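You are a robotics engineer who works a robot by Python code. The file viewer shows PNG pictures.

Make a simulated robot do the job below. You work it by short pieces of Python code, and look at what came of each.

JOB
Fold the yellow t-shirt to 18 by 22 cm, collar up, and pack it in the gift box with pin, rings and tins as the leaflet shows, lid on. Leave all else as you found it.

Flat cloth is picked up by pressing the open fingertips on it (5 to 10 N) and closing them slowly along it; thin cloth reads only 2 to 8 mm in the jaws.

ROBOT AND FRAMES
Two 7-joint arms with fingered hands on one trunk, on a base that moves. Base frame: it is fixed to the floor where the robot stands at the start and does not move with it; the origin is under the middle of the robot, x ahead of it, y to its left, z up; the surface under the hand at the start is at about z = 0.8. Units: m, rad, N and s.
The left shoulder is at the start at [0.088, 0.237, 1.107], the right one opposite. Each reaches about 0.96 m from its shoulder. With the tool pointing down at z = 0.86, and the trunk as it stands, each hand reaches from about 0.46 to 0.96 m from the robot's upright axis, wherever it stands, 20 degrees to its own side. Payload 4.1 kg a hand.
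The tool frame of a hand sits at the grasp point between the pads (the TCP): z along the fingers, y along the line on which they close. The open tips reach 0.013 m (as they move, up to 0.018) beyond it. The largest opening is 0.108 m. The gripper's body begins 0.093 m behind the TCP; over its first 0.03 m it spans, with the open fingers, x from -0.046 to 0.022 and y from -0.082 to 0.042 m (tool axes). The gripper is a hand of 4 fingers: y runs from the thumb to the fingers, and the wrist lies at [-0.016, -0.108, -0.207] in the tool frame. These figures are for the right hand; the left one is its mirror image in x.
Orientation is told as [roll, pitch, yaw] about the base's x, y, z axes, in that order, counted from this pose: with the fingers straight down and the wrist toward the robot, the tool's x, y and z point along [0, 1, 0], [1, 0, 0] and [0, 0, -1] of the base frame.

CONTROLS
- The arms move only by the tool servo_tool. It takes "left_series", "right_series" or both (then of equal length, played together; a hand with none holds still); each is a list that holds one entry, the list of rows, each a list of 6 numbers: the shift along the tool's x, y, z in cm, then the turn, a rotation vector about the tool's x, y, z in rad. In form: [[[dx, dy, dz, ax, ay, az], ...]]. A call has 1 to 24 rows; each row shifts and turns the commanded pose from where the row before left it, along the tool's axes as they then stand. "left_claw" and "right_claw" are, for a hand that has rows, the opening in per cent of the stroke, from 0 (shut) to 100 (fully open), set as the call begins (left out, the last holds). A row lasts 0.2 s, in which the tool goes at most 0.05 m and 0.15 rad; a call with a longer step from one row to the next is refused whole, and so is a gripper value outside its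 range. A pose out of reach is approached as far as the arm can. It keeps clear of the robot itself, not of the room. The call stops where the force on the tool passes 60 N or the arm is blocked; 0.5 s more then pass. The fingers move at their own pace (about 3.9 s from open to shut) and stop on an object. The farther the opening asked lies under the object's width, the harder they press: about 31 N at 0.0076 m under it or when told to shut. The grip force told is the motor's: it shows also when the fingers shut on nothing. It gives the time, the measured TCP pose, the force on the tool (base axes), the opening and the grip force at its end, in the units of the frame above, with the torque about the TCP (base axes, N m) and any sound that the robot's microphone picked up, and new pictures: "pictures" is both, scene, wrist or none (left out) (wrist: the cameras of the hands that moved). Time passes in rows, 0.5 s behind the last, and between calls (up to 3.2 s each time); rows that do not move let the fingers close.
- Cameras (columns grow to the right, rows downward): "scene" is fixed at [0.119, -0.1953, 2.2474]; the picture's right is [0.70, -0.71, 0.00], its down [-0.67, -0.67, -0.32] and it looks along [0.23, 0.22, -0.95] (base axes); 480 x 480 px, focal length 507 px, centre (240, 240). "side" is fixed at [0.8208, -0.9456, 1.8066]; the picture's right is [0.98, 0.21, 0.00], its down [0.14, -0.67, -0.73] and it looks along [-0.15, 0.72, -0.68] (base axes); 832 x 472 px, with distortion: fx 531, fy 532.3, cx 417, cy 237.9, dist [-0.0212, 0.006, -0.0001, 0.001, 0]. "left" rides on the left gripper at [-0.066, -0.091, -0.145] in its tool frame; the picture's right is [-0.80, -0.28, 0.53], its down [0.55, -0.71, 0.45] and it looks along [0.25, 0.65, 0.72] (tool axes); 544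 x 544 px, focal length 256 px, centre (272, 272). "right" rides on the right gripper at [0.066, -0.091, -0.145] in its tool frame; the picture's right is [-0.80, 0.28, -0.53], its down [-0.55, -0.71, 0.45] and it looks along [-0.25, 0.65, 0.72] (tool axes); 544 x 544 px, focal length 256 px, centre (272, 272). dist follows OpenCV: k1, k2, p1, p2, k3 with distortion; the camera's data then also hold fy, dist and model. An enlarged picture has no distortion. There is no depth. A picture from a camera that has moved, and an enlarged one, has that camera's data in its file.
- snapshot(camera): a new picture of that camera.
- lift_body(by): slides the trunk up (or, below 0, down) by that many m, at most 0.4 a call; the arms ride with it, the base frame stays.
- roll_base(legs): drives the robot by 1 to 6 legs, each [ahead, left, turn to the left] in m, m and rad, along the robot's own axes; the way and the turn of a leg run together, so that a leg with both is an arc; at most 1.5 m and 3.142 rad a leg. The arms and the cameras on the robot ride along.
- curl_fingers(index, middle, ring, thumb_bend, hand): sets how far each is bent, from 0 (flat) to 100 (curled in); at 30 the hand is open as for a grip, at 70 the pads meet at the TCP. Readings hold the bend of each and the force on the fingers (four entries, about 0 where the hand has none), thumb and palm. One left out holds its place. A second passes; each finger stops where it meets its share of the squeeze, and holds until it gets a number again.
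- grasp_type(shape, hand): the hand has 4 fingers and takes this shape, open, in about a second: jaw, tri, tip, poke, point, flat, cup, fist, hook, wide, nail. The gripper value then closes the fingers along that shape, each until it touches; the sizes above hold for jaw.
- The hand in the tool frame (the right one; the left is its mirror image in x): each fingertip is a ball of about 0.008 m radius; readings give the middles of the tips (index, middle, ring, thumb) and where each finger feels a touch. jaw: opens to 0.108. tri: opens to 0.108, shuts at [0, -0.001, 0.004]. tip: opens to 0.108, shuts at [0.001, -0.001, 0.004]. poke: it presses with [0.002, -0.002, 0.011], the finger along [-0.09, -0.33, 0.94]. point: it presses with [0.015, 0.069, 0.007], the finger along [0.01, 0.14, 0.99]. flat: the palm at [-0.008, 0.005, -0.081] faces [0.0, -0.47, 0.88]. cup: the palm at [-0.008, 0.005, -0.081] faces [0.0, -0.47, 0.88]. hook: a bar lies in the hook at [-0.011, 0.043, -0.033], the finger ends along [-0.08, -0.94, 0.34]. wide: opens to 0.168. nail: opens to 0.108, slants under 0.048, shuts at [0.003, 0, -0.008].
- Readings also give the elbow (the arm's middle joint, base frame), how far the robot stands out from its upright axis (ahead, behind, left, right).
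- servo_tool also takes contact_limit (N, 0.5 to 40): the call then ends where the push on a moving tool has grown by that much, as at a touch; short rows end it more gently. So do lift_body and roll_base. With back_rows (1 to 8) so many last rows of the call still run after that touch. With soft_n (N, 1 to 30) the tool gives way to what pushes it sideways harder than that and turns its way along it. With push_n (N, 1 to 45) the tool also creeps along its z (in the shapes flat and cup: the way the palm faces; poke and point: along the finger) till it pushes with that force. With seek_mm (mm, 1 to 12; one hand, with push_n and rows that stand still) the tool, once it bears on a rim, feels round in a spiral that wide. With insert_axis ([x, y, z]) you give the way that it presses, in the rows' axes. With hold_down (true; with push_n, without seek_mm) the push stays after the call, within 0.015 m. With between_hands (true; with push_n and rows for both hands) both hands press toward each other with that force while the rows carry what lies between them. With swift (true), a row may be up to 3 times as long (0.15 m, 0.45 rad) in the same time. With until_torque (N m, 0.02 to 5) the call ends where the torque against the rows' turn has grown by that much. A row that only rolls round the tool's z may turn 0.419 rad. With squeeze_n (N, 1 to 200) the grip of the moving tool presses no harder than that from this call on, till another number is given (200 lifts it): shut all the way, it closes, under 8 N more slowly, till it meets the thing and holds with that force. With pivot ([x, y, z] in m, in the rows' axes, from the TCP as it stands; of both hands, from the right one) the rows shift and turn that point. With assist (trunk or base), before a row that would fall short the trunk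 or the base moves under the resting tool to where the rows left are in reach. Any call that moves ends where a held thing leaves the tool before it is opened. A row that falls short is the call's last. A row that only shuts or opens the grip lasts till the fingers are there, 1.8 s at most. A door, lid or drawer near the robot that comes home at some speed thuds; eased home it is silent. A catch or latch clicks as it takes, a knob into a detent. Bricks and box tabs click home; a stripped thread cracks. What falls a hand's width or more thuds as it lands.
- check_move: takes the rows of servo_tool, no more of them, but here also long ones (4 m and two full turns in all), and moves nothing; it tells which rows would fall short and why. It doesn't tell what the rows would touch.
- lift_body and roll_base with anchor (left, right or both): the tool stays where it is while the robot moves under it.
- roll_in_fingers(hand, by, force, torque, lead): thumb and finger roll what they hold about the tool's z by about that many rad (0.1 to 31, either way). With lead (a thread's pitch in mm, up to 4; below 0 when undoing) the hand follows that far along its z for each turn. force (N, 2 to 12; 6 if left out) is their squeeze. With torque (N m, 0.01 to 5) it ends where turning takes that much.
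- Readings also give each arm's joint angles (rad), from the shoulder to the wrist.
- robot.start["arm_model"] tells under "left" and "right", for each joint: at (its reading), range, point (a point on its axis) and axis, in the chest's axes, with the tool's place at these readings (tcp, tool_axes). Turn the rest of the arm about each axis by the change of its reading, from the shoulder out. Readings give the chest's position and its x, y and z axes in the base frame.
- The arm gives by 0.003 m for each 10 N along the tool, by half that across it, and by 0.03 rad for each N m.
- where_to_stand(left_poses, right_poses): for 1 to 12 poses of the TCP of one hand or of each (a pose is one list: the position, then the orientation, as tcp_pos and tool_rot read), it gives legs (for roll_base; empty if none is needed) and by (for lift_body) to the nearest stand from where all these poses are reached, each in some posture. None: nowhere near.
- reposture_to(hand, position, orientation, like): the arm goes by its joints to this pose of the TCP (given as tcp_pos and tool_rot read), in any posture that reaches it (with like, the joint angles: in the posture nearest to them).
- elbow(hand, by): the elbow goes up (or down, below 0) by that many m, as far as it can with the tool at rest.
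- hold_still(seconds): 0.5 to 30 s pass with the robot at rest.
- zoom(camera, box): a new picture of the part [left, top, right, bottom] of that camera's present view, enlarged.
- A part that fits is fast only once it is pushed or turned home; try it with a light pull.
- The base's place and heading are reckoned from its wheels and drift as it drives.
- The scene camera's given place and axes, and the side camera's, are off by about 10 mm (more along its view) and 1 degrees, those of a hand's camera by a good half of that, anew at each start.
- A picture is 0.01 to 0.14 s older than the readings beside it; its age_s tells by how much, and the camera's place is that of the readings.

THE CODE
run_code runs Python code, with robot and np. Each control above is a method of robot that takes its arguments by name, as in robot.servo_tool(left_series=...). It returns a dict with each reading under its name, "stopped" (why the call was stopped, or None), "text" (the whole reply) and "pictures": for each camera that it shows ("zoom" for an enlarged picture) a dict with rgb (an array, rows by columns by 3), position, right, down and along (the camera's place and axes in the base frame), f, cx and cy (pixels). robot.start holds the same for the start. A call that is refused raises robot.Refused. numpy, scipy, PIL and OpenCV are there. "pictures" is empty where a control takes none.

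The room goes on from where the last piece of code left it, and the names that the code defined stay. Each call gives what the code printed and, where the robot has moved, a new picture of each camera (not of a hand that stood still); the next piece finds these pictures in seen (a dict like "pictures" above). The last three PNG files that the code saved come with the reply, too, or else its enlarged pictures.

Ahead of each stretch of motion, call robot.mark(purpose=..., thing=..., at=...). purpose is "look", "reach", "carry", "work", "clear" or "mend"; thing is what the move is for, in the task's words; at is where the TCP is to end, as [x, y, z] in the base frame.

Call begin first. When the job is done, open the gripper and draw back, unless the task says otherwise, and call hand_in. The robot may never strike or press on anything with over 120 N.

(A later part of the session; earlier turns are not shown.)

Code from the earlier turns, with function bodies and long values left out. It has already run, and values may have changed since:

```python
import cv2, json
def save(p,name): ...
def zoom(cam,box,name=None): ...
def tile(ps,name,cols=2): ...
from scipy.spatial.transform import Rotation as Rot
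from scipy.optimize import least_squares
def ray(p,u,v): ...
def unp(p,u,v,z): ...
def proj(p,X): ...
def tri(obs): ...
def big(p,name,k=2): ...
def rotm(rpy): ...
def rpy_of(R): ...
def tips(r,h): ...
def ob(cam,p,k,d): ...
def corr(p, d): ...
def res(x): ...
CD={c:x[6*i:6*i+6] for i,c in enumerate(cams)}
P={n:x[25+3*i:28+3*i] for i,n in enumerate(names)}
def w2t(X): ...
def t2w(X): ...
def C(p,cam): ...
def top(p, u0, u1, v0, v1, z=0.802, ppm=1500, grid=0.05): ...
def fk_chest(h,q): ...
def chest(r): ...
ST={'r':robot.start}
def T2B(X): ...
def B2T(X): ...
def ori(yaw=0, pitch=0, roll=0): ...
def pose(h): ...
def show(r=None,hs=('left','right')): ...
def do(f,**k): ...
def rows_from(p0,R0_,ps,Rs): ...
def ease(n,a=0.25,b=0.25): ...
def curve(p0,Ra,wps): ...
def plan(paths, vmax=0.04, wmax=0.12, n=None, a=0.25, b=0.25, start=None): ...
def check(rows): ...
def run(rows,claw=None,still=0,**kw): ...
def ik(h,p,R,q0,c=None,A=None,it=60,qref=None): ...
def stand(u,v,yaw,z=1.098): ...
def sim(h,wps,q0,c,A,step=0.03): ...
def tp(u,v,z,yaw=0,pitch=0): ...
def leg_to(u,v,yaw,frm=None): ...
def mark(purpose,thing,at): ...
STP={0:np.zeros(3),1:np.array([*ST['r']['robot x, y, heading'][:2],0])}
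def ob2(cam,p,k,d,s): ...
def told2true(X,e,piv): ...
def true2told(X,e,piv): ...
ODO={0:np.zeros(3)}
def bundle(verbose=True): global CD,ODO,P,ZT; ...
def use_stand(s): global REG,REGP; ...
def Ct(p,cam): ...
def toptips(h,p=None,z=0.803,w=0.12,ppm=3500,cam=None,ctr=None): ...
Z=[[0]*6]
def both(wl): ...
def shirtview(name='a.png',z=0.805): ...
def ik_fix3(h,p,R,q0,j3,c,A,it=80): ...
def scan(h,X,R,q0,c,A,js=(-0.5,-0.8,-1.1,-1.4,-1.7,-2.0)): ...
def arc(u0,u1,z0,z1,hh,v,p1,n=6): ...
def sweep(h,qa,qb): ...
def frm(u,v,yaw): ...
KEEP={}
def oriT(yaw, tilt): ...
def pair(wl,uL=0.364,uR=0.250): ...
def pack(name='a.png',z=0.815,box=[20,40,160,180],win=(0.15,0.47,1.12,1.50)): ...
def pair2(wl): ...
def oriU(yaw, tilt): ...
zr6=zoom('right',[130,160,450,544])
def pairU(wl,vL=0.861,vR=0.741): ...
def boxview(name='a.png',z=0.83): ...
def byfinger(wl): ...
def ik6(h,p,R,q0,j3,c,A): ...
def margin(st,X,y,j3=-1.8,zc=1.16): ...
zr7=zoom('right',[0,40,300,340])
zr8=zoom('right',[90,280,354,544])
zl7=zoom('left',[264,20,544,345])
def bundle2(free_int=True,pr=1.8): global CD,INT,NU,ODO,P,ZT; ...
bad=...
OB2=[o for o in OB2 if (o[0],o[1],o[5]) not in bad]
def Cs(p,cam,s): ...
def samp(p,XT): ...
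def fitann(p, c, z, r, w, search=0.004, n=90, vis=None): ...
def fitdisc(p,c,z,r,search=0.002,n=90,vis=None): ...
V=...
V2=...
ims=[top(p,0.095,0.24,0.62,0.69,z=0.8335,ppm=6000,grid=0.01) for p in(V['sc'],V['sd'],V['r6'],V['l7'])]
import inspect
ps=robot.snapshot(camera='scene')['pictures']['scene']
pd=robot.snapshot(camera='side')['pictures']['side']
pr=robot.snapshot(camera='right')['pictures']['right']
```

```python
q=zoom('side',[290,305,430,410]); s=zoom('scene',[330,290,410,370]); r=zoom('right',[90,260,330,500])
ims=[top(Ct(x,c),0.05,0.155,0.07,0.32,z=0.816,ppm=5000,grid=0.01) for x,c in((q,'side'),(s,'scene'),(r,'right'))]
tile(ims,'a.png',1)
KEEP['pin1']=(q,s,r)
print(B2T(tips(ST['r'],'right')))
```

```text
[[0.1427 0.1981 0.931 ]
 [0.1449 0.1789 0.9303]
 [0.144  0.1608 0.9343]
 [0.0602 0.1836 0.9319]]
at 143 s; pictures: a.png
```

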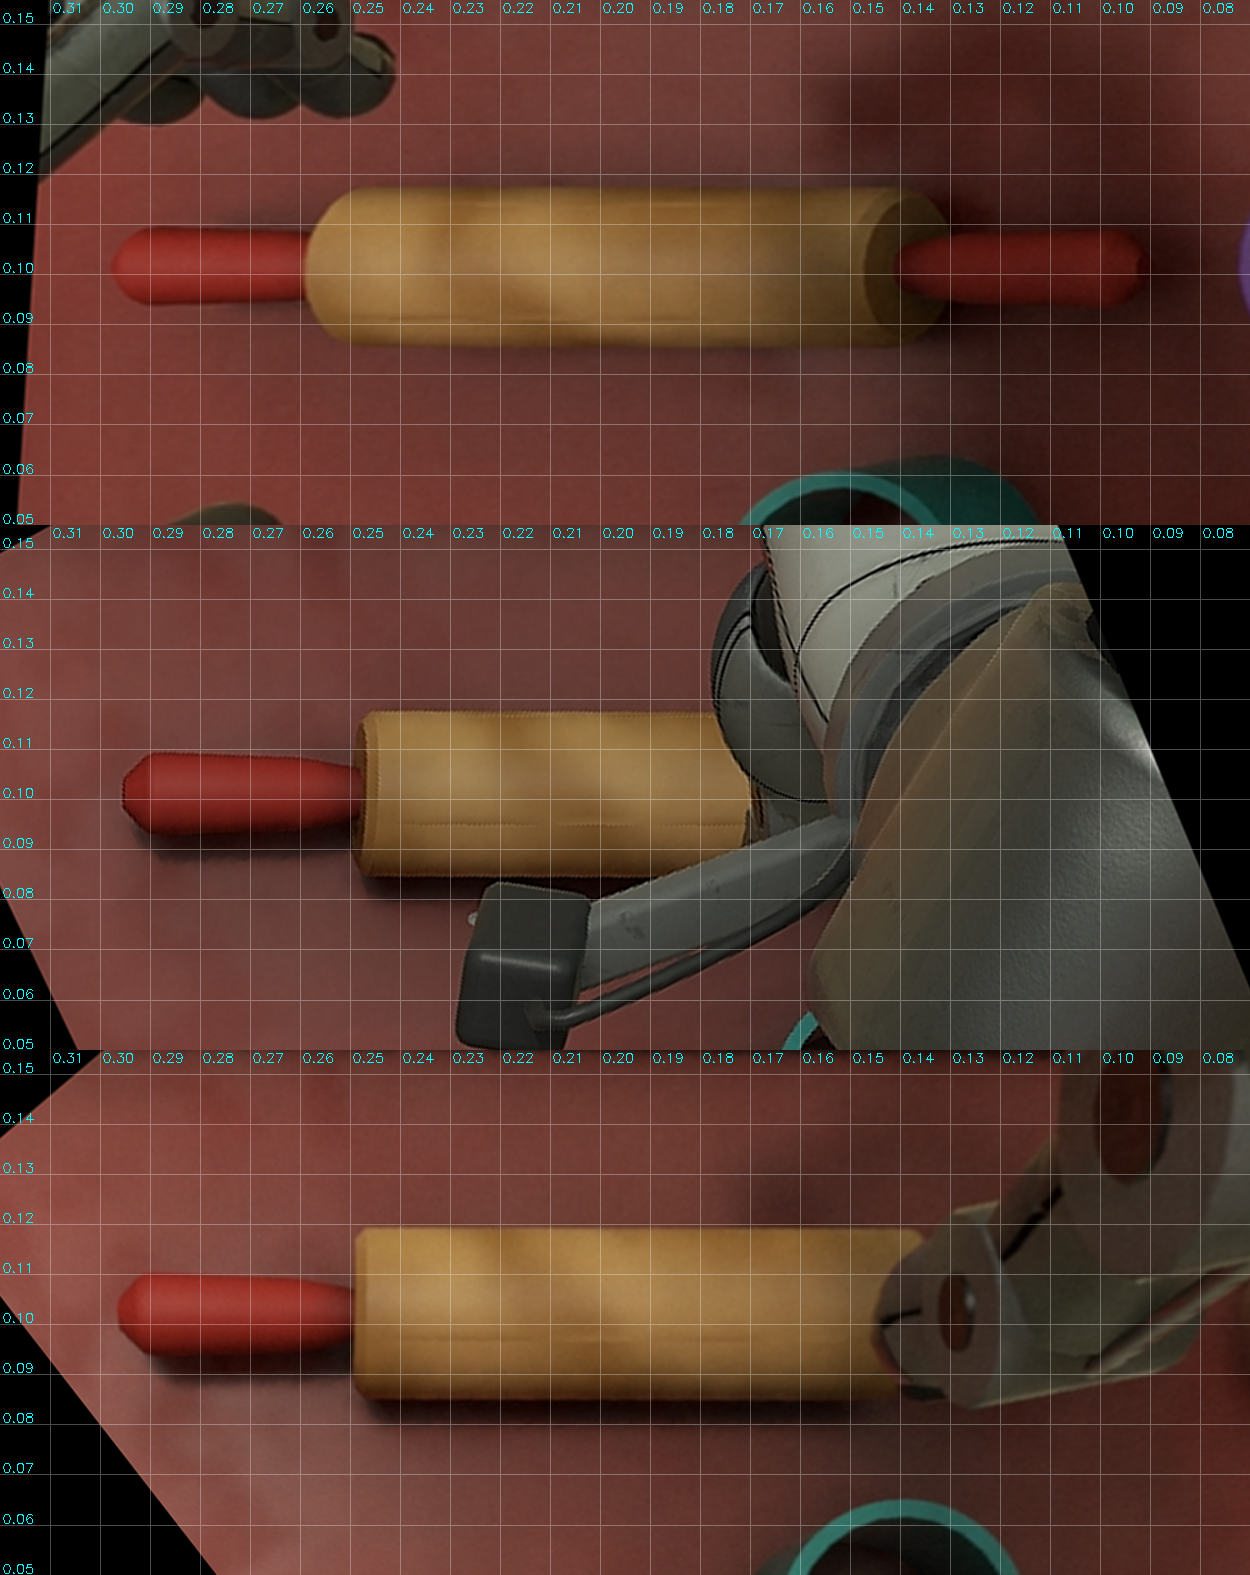

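```python
g=np.array([0.102,0.197,0.822])
mark('reach','rolling pin',T2B(g))
rows,tr=plan({'right':[(T2B(g+[0,0,0.04]),ori(0)),(T2B(g),ori(0))]},vmax=0.03,a=0.2,b=0.4)
print(len(rows['right']))
r=run(rows,claw=47); show(hs=('right',)); print(B2T(tips(r,'right')))
r=run({'right':Z},claw=0,squeeze_n=14); show(hs=('right',)); print(B2T(tips(r,'right'))); print(r['text'])
```

```text
5
t 144.9 stopped None {}
  right T [0.1022 0.1976 0.822 ] rpy [0.    0.002 0.004] F [-0.4, 0.4, 2.4] open 0.0514 grip 0.0 ff [0.0, 0.1, 0.0, 0.1, 0.1, 0.1]
[[0.1351 0.2062 0.8178]
 [0.1358 0.188  0.8179]
 [0.1364 0.17   0.8215]
 [0.0694 0.1941 0.819 ]]
t 146.8 stopped None {}
  right T [0.1013 0.1978 0.8225] rpy [0.    0.002 0.004] F [-0.5, 0.5, 1.7] open 0.0264 grip 14.4 ff [7.1, 4.2, 0.0, 0.0, 11.2, 0.0]
[[0.1228 0.2072 0.8183]
 [0.1204 0.1875 0.8182]
 [0.1173 0.1707 0.8212]
 [0.0798 0.1959 0.8207]]
time_s: 146.8
left_tcp_pos: [0.3083, 0.4791, 1.0197]
left_tool_rot: [0.0, 0.002, -0.201]
left_ft_force: [-0.4, 1.9, 0.7]
left_mean force: [-0.48, 1.86, 0.79]
left_moment: [-0.2, -0.02, -0.29]
left_opening: 0.1053
left_grip_force: 0.1
left_shape: jaw
left_bend: [30.0, 30.0, 30.0, 31.0]
left_finger forces: [0.0, 0.0, 0.0, 0.0, 0.0, 0.0]
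left_fingertips: [[-0.0087, 0.0611, 0.0036], [0.0099, 0.0618, 0.0041], [0.0278, 0.062, 0.002], [0.0073, -0.0603, 0.0023]]
left_joint angles: [0.147, 1.122, 0.433, 2.157, 1.415, -1.639, 0.065]
left_elbow: [-0.064, 0.493, 1.012]
right_tcp_pos: [0.516, -0.3291, 0.8225]
right_tool_rot: [0.0, 0.002, 0.243]
right_ft_force: [-0.5, 0.5, 1.7]
right_mean force: [-0.06, 0.54, 1.64]
right_moment: [-0.16, 0.1, -0.11]
right_opening: 0.0264
right_grip_force: 14.4
right_shape: jaw
right_bend: [61.0, 62.0, 65.0, 59.0]
right_finger forces: [7.1, 4.2, 0.0, 0.0, 11.2, 0.0]
right_fingertips: [[0.0093, 0.0216, 0.0042], [-0.0104, 0.0191, 0.0043], [-0.0271, 0.0159, 0.0013], [-0.0018, -0.0215, 0.0018]]
right_touch: [[0.0094, 0.0161, 0.0047], [-0.0062, 0.0155, 0.0038], -, [-0.0013, -0.0147, 0.004]]
right_joint angles: [1.606, 1.452, -2.075, 2.149, -2.508, 0.7, -1.576]
right_elbow: [0.336, -0.59, 1.273]
right joints allow a turn about the tool's z of: [5.585, -0.698]
trunk travel left (down, up): [-0.667, 0.273]
robot x, y, heading: [-0.0622, -0.1117, 0.24]
stands out: [0.58, 0.29, 0.67, 0.64]
chest position: [-0.0574, -0.1096, 1.1596]
chest axes: [[0.972, 0.2351, -0.0029], [-0.2351, 0.972, -0.0004], [0.0027, 0.0011, 1.0]]
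at 147 s; pictures: scene, right, side
```

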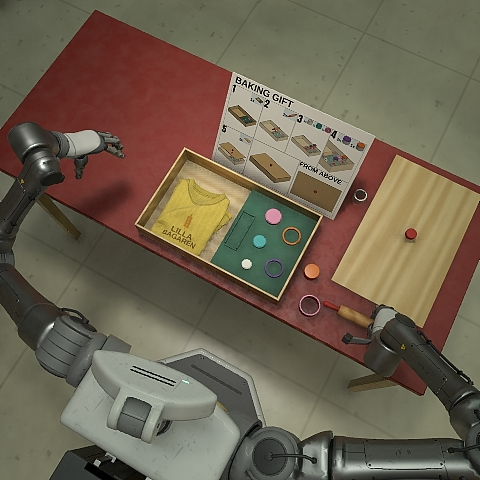

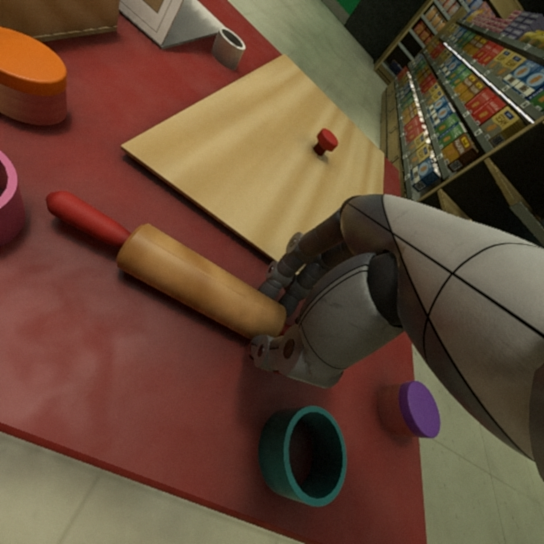

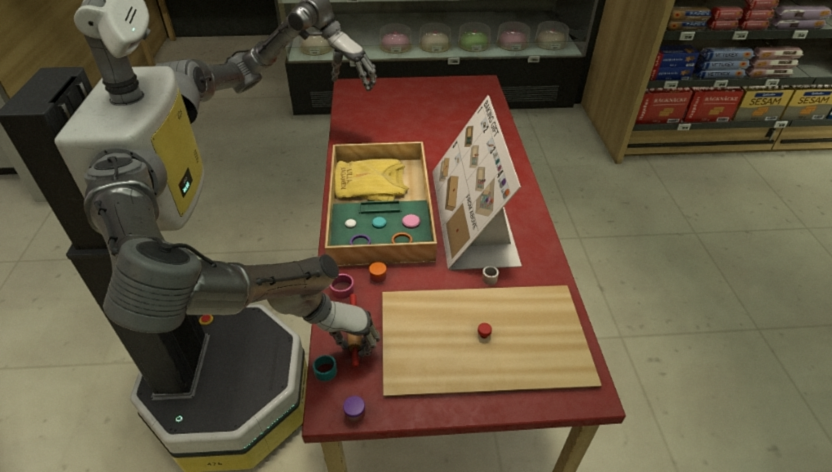

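```python
q=zoom('side',[290,280,430,385]); s=zoom('scene',[310,280,390,360]); r=zoom('right',[30,140,330,440])
ims=[top(Ct(x,c),0.05,0.155,0.07,0.32,z=0.816,ppm=5000,grid=0.01) for x,c in((q,'side'),(s,'scene'),(r,'right'))]
tile(ims,'a.png',1)
KEEP['pin2']=(q,s,r)
```

```text
at 147 s; pictures: a.png
```

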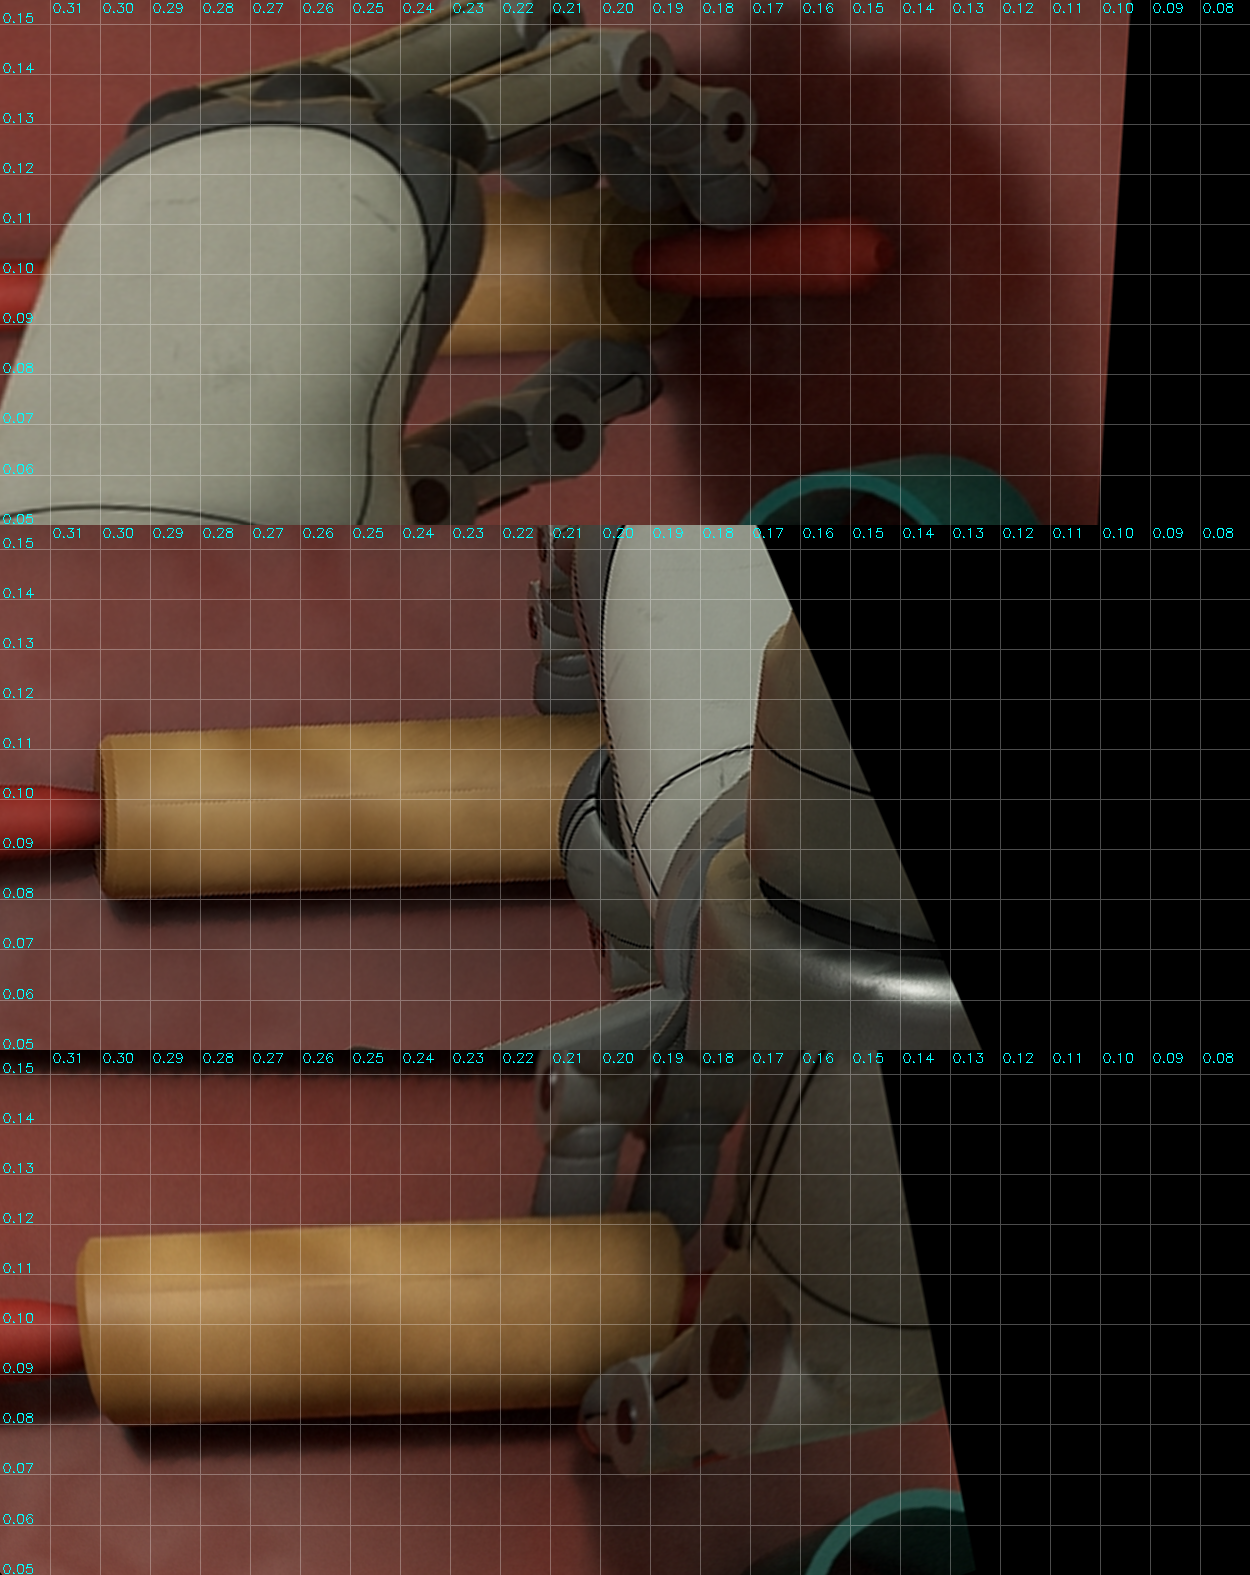

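```python
g=np.array([0.0985,0.2455,0.822])
mark('mend','rolling pin',T2B(g))
r=run({'right':Z},claw=48)
c=B2T(pose('right')[0])
rows,tr=plan({'right':[(T2B([0.1,0.22,0.836]),ori(0.02)),(T2B(g+[0,0,0.02]),ori(0.04))]},vmax=0.03,a=0.3,b=0.4)
print(len(rows['right']))
r=run(rows); show(hs=('right',))
r=do(robot.grasp_type,shape='tri',hand='right'); show(hs=('right',)); print(r['right_fingertips'],r['right_bend'])
q=zoom('side',[290,280,430,385]); s=zoom('scene',[300,275,380,355]); r=zoom('right',[60,180,360,480])
ims=[top(Ct(x,c),0.05,0.155,0.12,0.37,z=0.816,ppm=5000,grid=0.01) for x,c in((q,'side'),(s,'scene'),(r,'right'))]
tile(ims,'a.png',1)
```

```text
3
t 149.5 stopped None {}
  right T [0.0992 0.2458 0.8427] rpy [0.    0.002 0.032] F [0.8, -0.6, 0.2] open 0.0515 grip 0.0 ff [0.0, 0.0, 0.0, 0.1, 0.0, 0.0]
t 150.4 stopped None {}
  right T [0.0994 0.2457 0.8425] rpy [0.    0.002 0.032] F [0.7, -0.6, 0.2] open 0.1034 grip 0.1 ff [0.0, 0.1, 0.1, 0.0, 0.1, 0.0]
[[0.0104, 0.0611, 0.0039], [-0.0085, 0.0609, 0.0048], [-0.0252, -0.0086, -0.0548], [-0.0071, -0.0608, 0.002]] [31.0, 31.0, 92.0, 32.0]
at 150 s; pictures: scene, right, side, a.png
```

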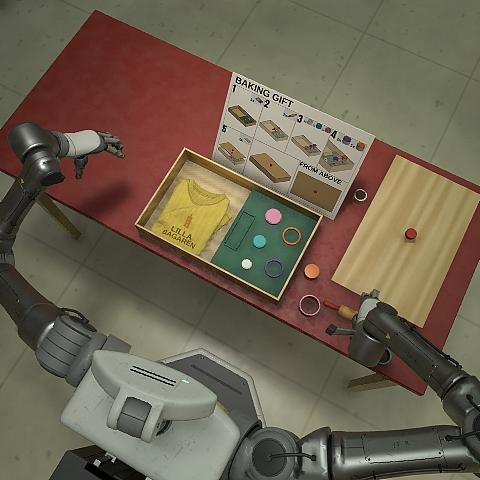

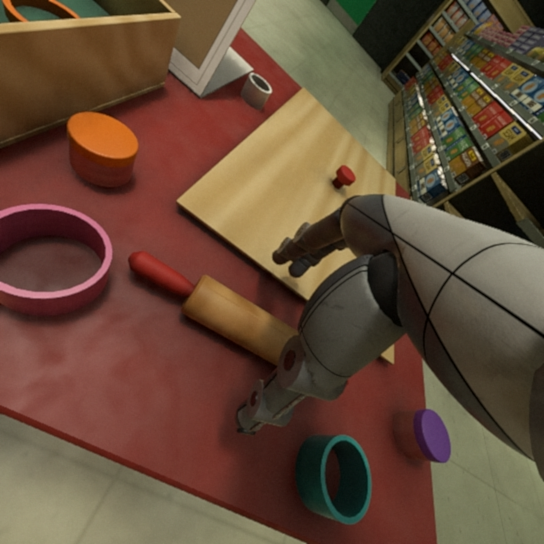

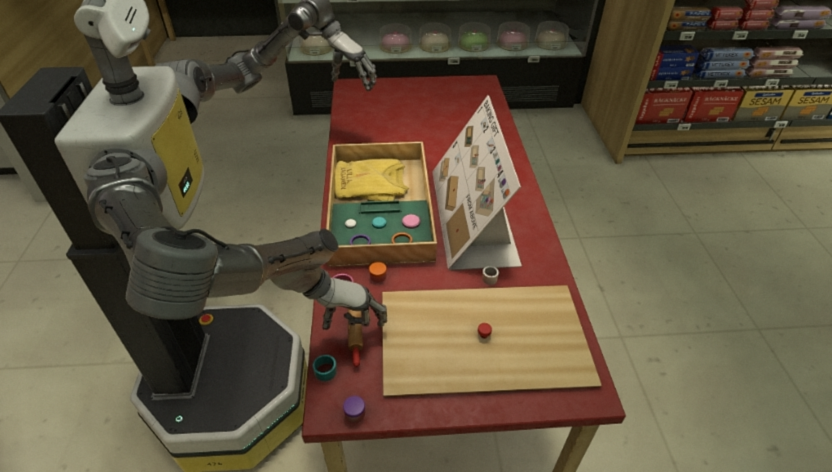

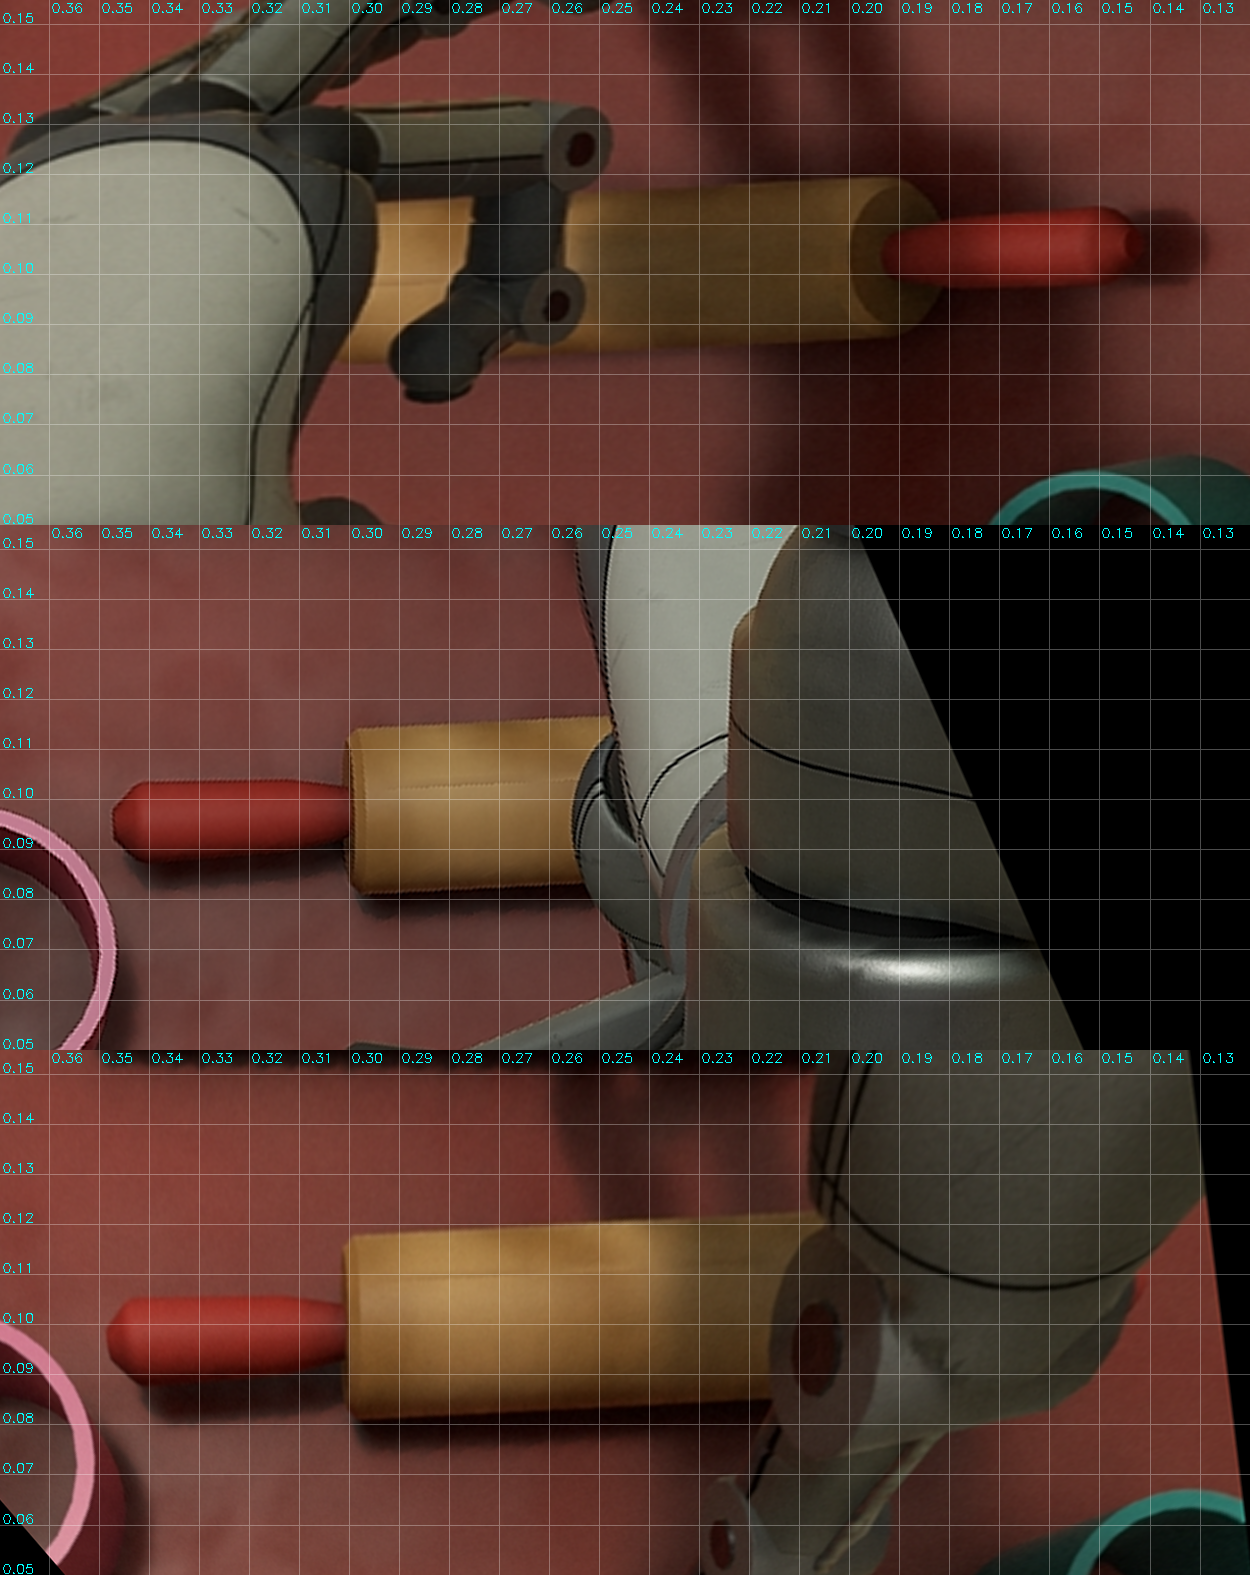

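```python
g=np.array([0.1010,0.2455,0.8212])
mark('reach','rolling pin',T2B(g))
rows,tr=plan({'right':[(T2B(g),ori(0.04))]},n=8,a=0.5,b=0.4)
r=run(rows,claw=36); show(hs=('right',)); print(r['right_fingertips'])
r=run({'right':Z},claw=0,squeeze_n=5); show(hs=('right',)); print(r['right_fingertips'],r.get('right_touch'))
q=zoom('side',[290,280,430,385]); s=zoom('scene',[300,275,380,355]); r=zoom('right',[40,140,340,440])
ims=[top(Ct(x,c),0.05,0.155,0.12,0.37,z=0.816,ppm=5000,grid=0.01) for x,c in((q,'side'),(s,'scene'),(r,'right'))]
tile(ims,'a.png',1)
```

```text
t 152.4 stopped None {}
  right T [0.1007 0.2457 0.8209] rpy [ 0.003 -0.003  0.04 ] F [0.9, 0.4, 2.4] open 0.0394 grip 0.1 ff [0.1, 0.0, 0.0, 0.0, 0.0, 0.0]
[[0.0087, 0.0267, 0.004], [-0.0079, 0.0273, 0.0038], [-0.0267, -0.0084, -0.0601], [-0.0019, -0.0262, 0.0027]]
t 153.7 stopped None {}
  right T [0.1007 0.2457 0.821 ] rpy [ 0.003 -0.003  0.04 ] F [1.1, 0.5, 3.0] open 0.0275 grip 5.1 ff [1.8, 2.8, 0.0, 0.1, 4.5, 0.0]
[[0.0097, 0.021, 0.0039], [-0.0095, 0.0214, 0.004], [-0.0272, -0.0084, -0.0634], [-0.0009, -0.023, 0.0026]] [[0.009, 0.0148, 0.0036], [-0.0091, 0.0154, 0.0033], None, [-0.0011, -0.0162, 0.0031]]
at 154 s; pictures: scene, right, side, a.png
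```

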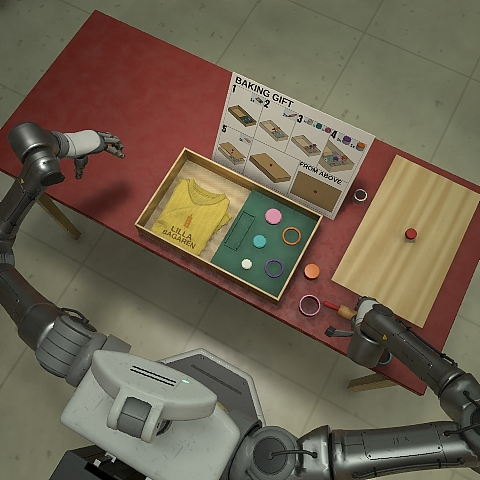

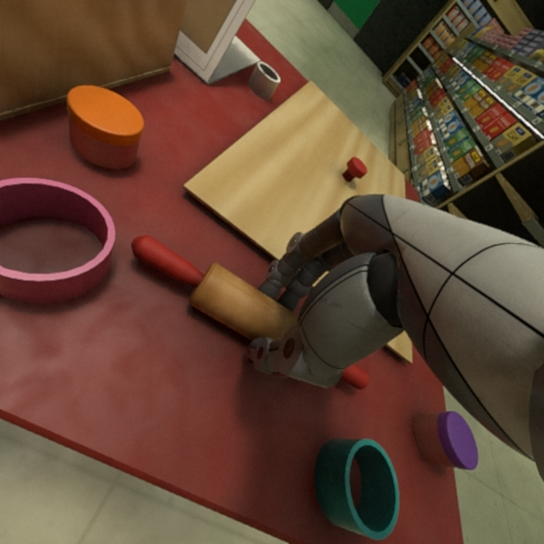

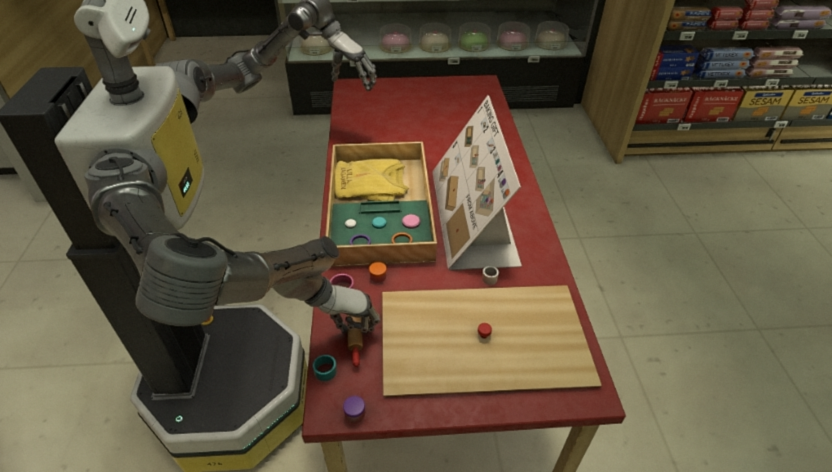

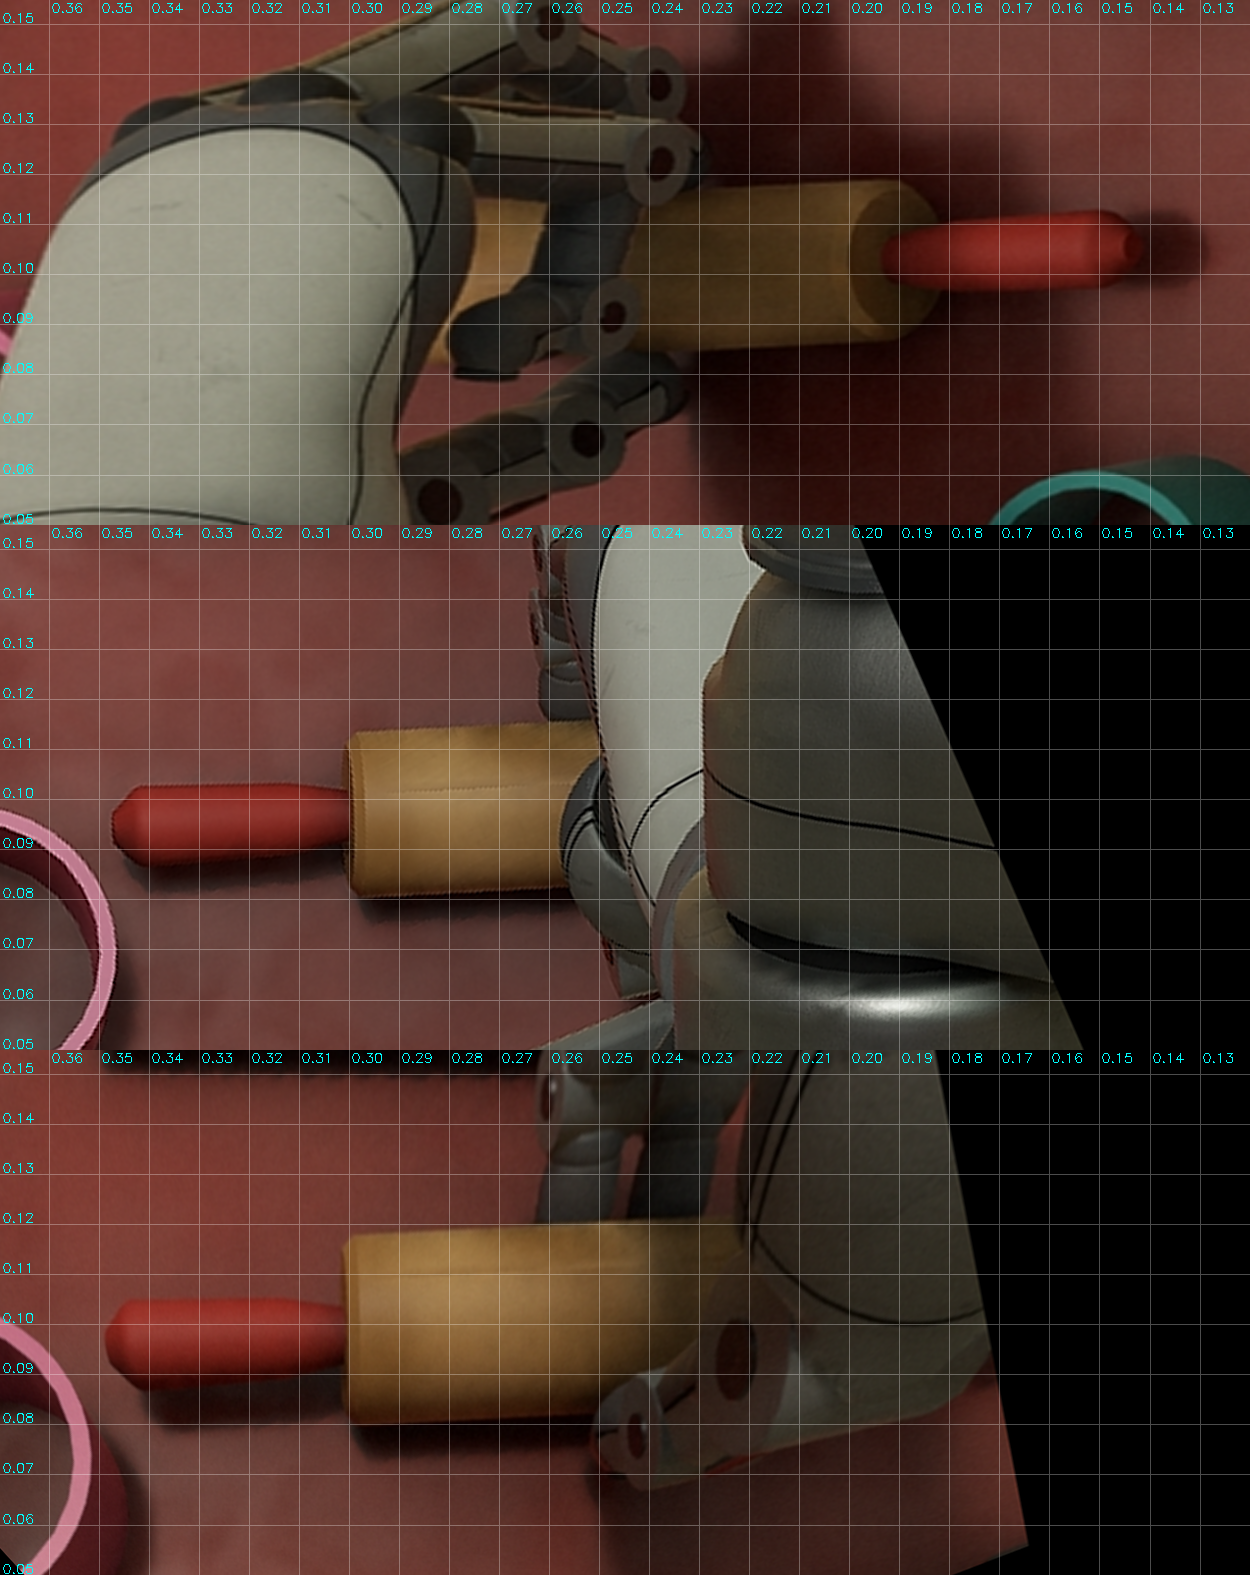

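```python
KEEP['pin3']=(q,s,r); ref_pin=seen['right']; pose_pin=pose('right')
g=B2T(pose('right')[0])
h=np.array([0.1668,0.654,0.875])
mark('carry','rolling pin',T2B([0.1668,0.654,0.846]))
rows,tr=plan({'right':[(T2B(g+[0,0,0.03]),ori(0.04)),(T2B([0.11,0.30,0.905]),ori(-0.15)),(T2B([0.15,0.50,0.925]),ori(-1.0)),(T2B([0.1668,0.645,0.905]),ori(-1.55)),(T2B(h),ori(-np.pi/2))]},vmax=0.04,wmax=0.12,a=0.25,b=0.3)
print(len(rows['right'])); check(rows)
print(B2T(tr['right'][0]).round(3))
```

```text
18
['every row is in reach', 'right fingertips at the last pose, as now bent (base frame): [[0.485, 0.111, 0.869], [0.467, 0.107, 0.869], [0.443, 0.131, 0.937], [0.464, 0.151, 0.87]]']
[[0.101 0.246 0.832]
 [0.101 0.246 0.851]
 [0.103 0.257 0.875]
 [0.108 0.288 0.9  ]
 [0.114 0.32  0.909]
 [0.12  0.35  0.914]
 [0.126 0.381 0.918]
 [0.133 0.411 0.922]
 [0.139 0.442 0.924]
 [0.145 0.474 0.925]
 [0.151 0.506 0.925]
 [0.157 0.544 0.924]
 [0.162 0.584 0.92 ]
 [0.165 0.616 0.915]
 [0.166 0.636 0.909]
 [0.167 0.647 0.903]
 [0.167 0.652 0.887]
 [0.167 0.654 0.875]]
at 154 s; pictures: scene, side
```

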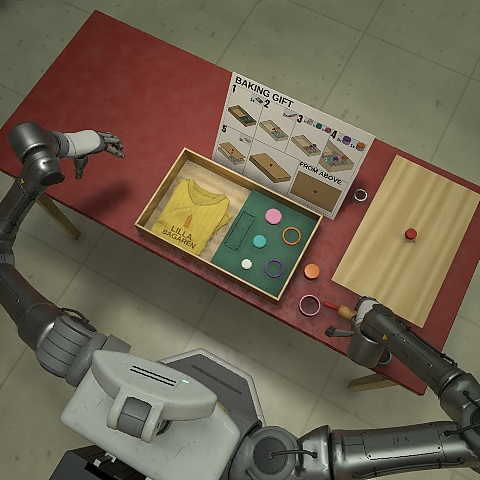

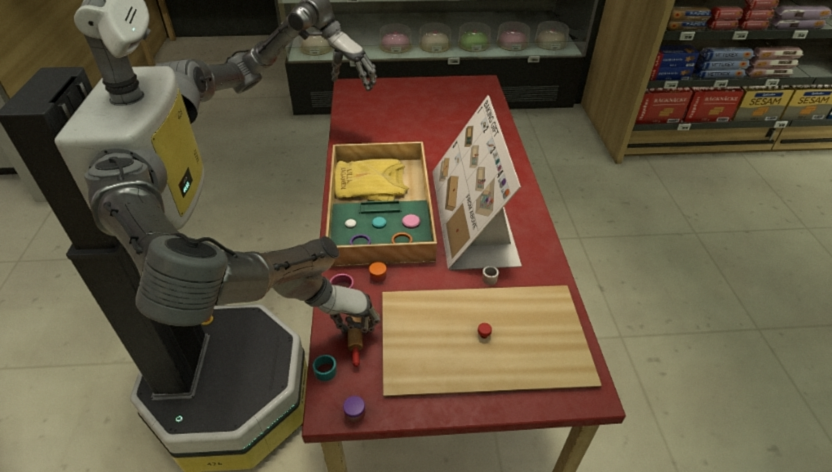

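```python
KEEP['tray_before_pin']=(zoom('scene',[210,185,325,300]),zoom('side',[315,190,455,270]))
r=run(rows); show(hs=('right',)); print(r['right_fingertips'],r.get('right_touch'),r['right_joint angles'])
q=zoom('side',[330,170,440,245]); s=zoom('scene',[195,185,285,275]); r=zoom('right',[60,140,400,480])
tile([q,s,r,cv2.resize(ref_pin['rgb'][140:480,60:400],r['rgb'].shape[1::-1])],'a.png',2)
```

```text
t 158.4 stopped None {}
  right T [0.1657 0.6542 0.8735] rpy [ 0.005 -0.005 -1.564] F [0.3, 0.6, 1.1] open 0.0283 grip 4.6 ff [1.9, 2.9, 0.0, 0.0, 4.7, 0.0]
[[0.0097, 0.021, 0.0039], [-0.0095, 0.0214, 0.004], [-0.0272, -0.005, -0.0693], [-0.0009, -0.023, 0.0026]] [[0.0089, 0.0147, 0.0045], [-0.0093, 0.0155, 0.004], None, [-0.0012, -0.0166, 0.0027]] [1.738, 0.0, -1.733, 0.86, -1.47, 1.827, -0.452]
at 158 s; pictures: scene, right, side, a.png
```

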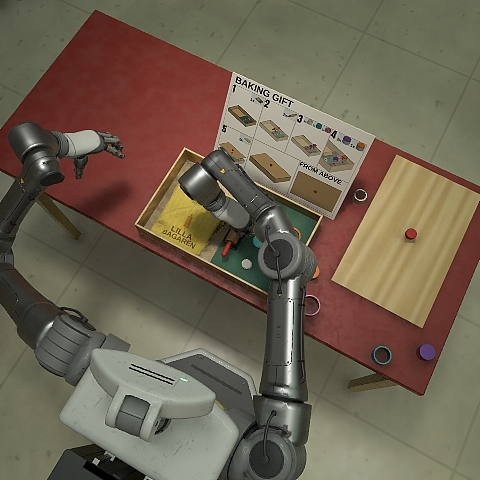

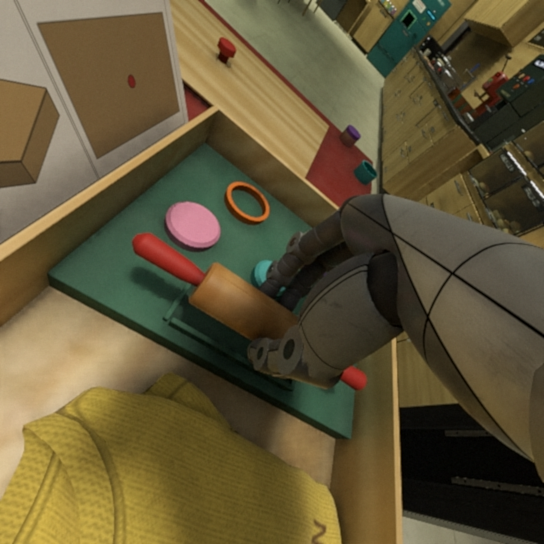

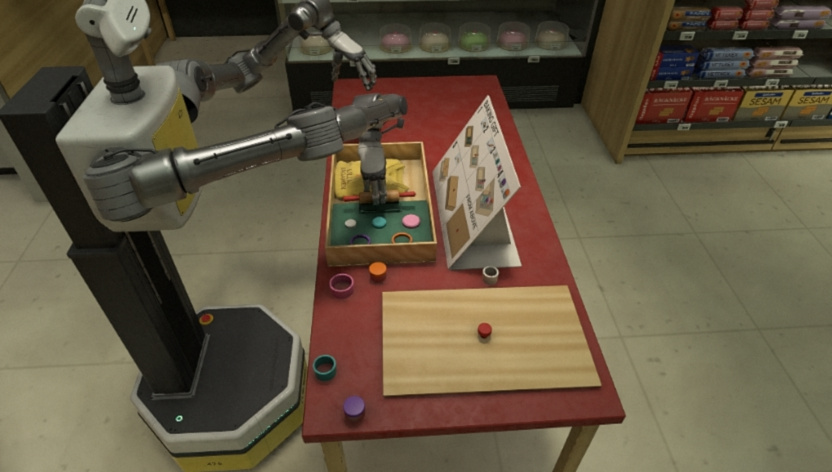

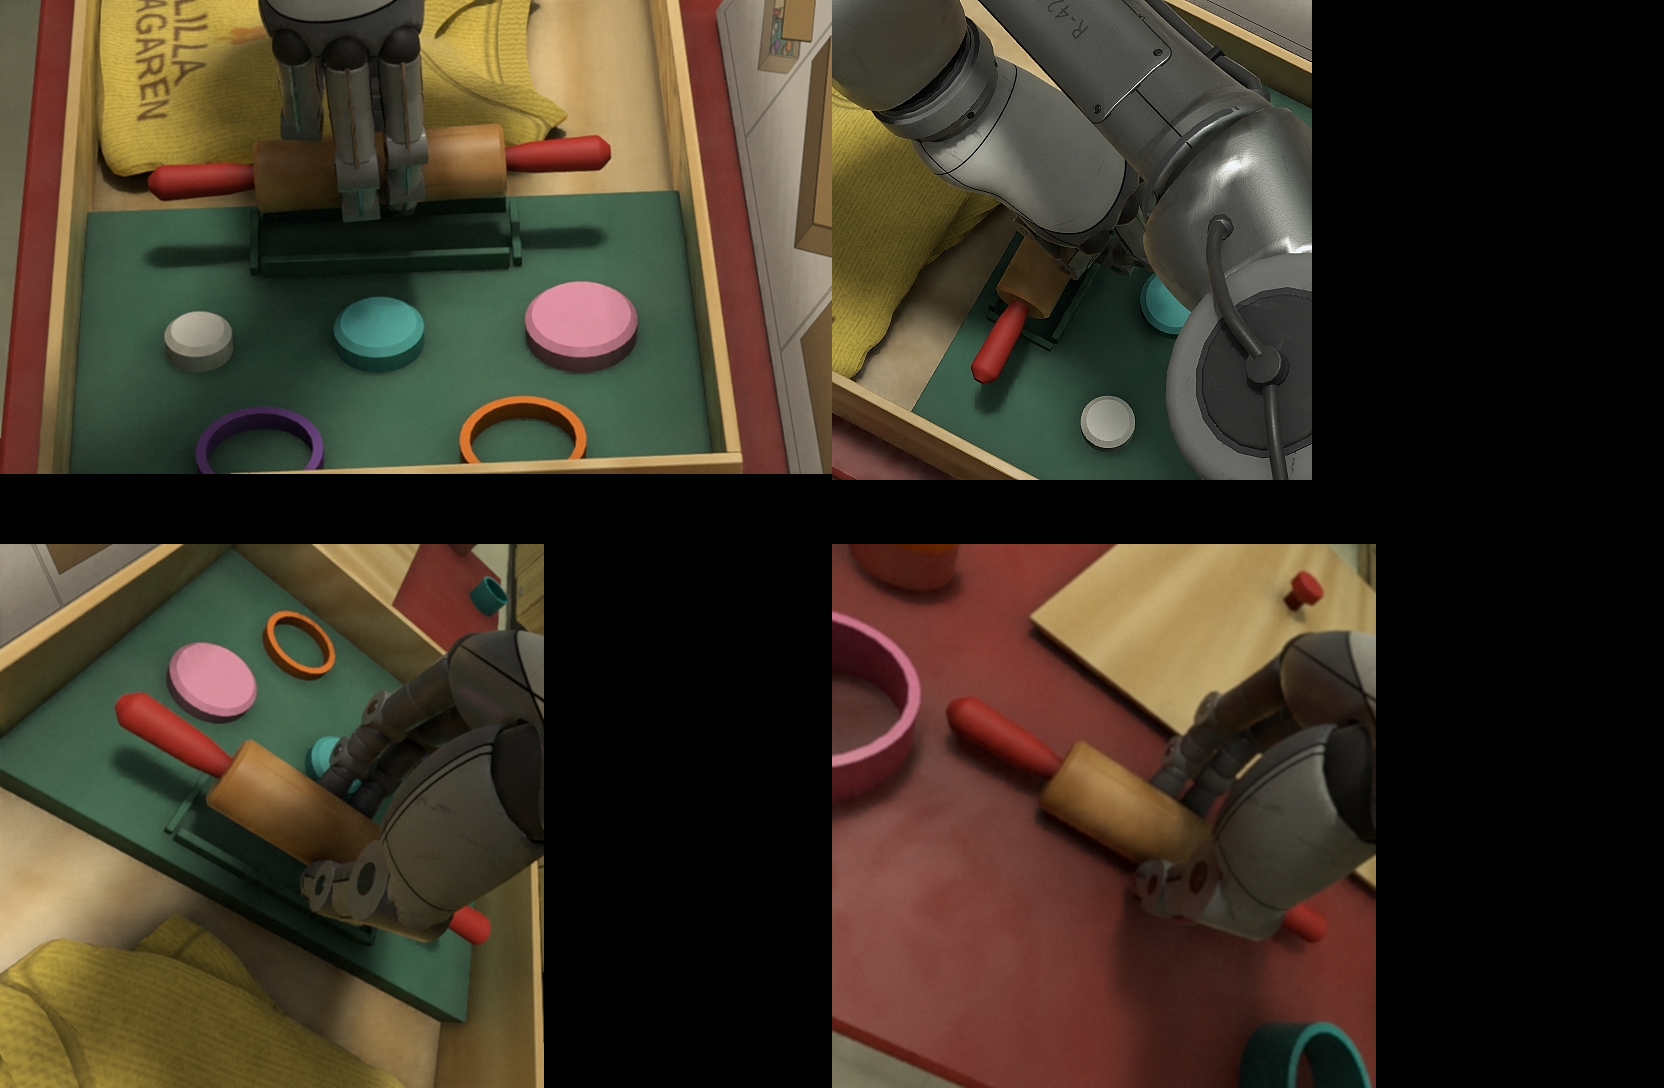

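```python
KEEP['pin4']=(q,s,r)
def topT(p,u0,u1,v0,v1,z,ppm=6000,grid=0.01,gain=1):
    im=top(p,u0,u1,v0,v1,z=z,ppm=ppm,grid=0)
    im=np.clip(255*(im/255.)**(1/gain),0,255).astype(np.uint8)
    im=np.ascontiguousarray(np.rot90(im,-1))  # now right=+u, up=+v
    o=im.copy()
    for u in np.arange(np.ceil(u0/grid)*grid,u1,grid):
        x=int((u-u0)*ppm); cv2.line(o,(x,0),(x,im.shape[0]),(255,255,255),1)
        for a in(im,o): cv2.putText(a,'%.2f'%u,(x+2,12),0,0.45,(0,255,255),1)
    for v in np.arange(np.ceil(v0/grid)*grid,v1,grid):
        y=int((v1-v)*ppm); cv2.line(o,(0,y),(im.shape[1],y),(255,255,255),1)
        for a in(im,o): cv2.putText(a,'%.2f'%v,(2,y-2),0,0.45,(0,255,255),1)
    return cv2.addWeighted(im,0.75,o,0.25,0)
ims=[topT(Ct(x,c),0.05,0.285,0.625,0.685,0.8685,ppm=6500) for x,c in((q,'side'),(s,'scene'),(r,'right'))]
tile(ims,'a.png',1)
s0,q0=KEEP['tray_before_pin']
ims=[topT(Ct(x,c),0.05,0.285,0.625,0.685,0.832,ppm=6500,gain=2) for x,c in((q,'side'),(s0,'scene'),(r,'right'))]
tile(ims,'b.png',1)
```

```text
at 158 s; pictures: a.png, b.png
```

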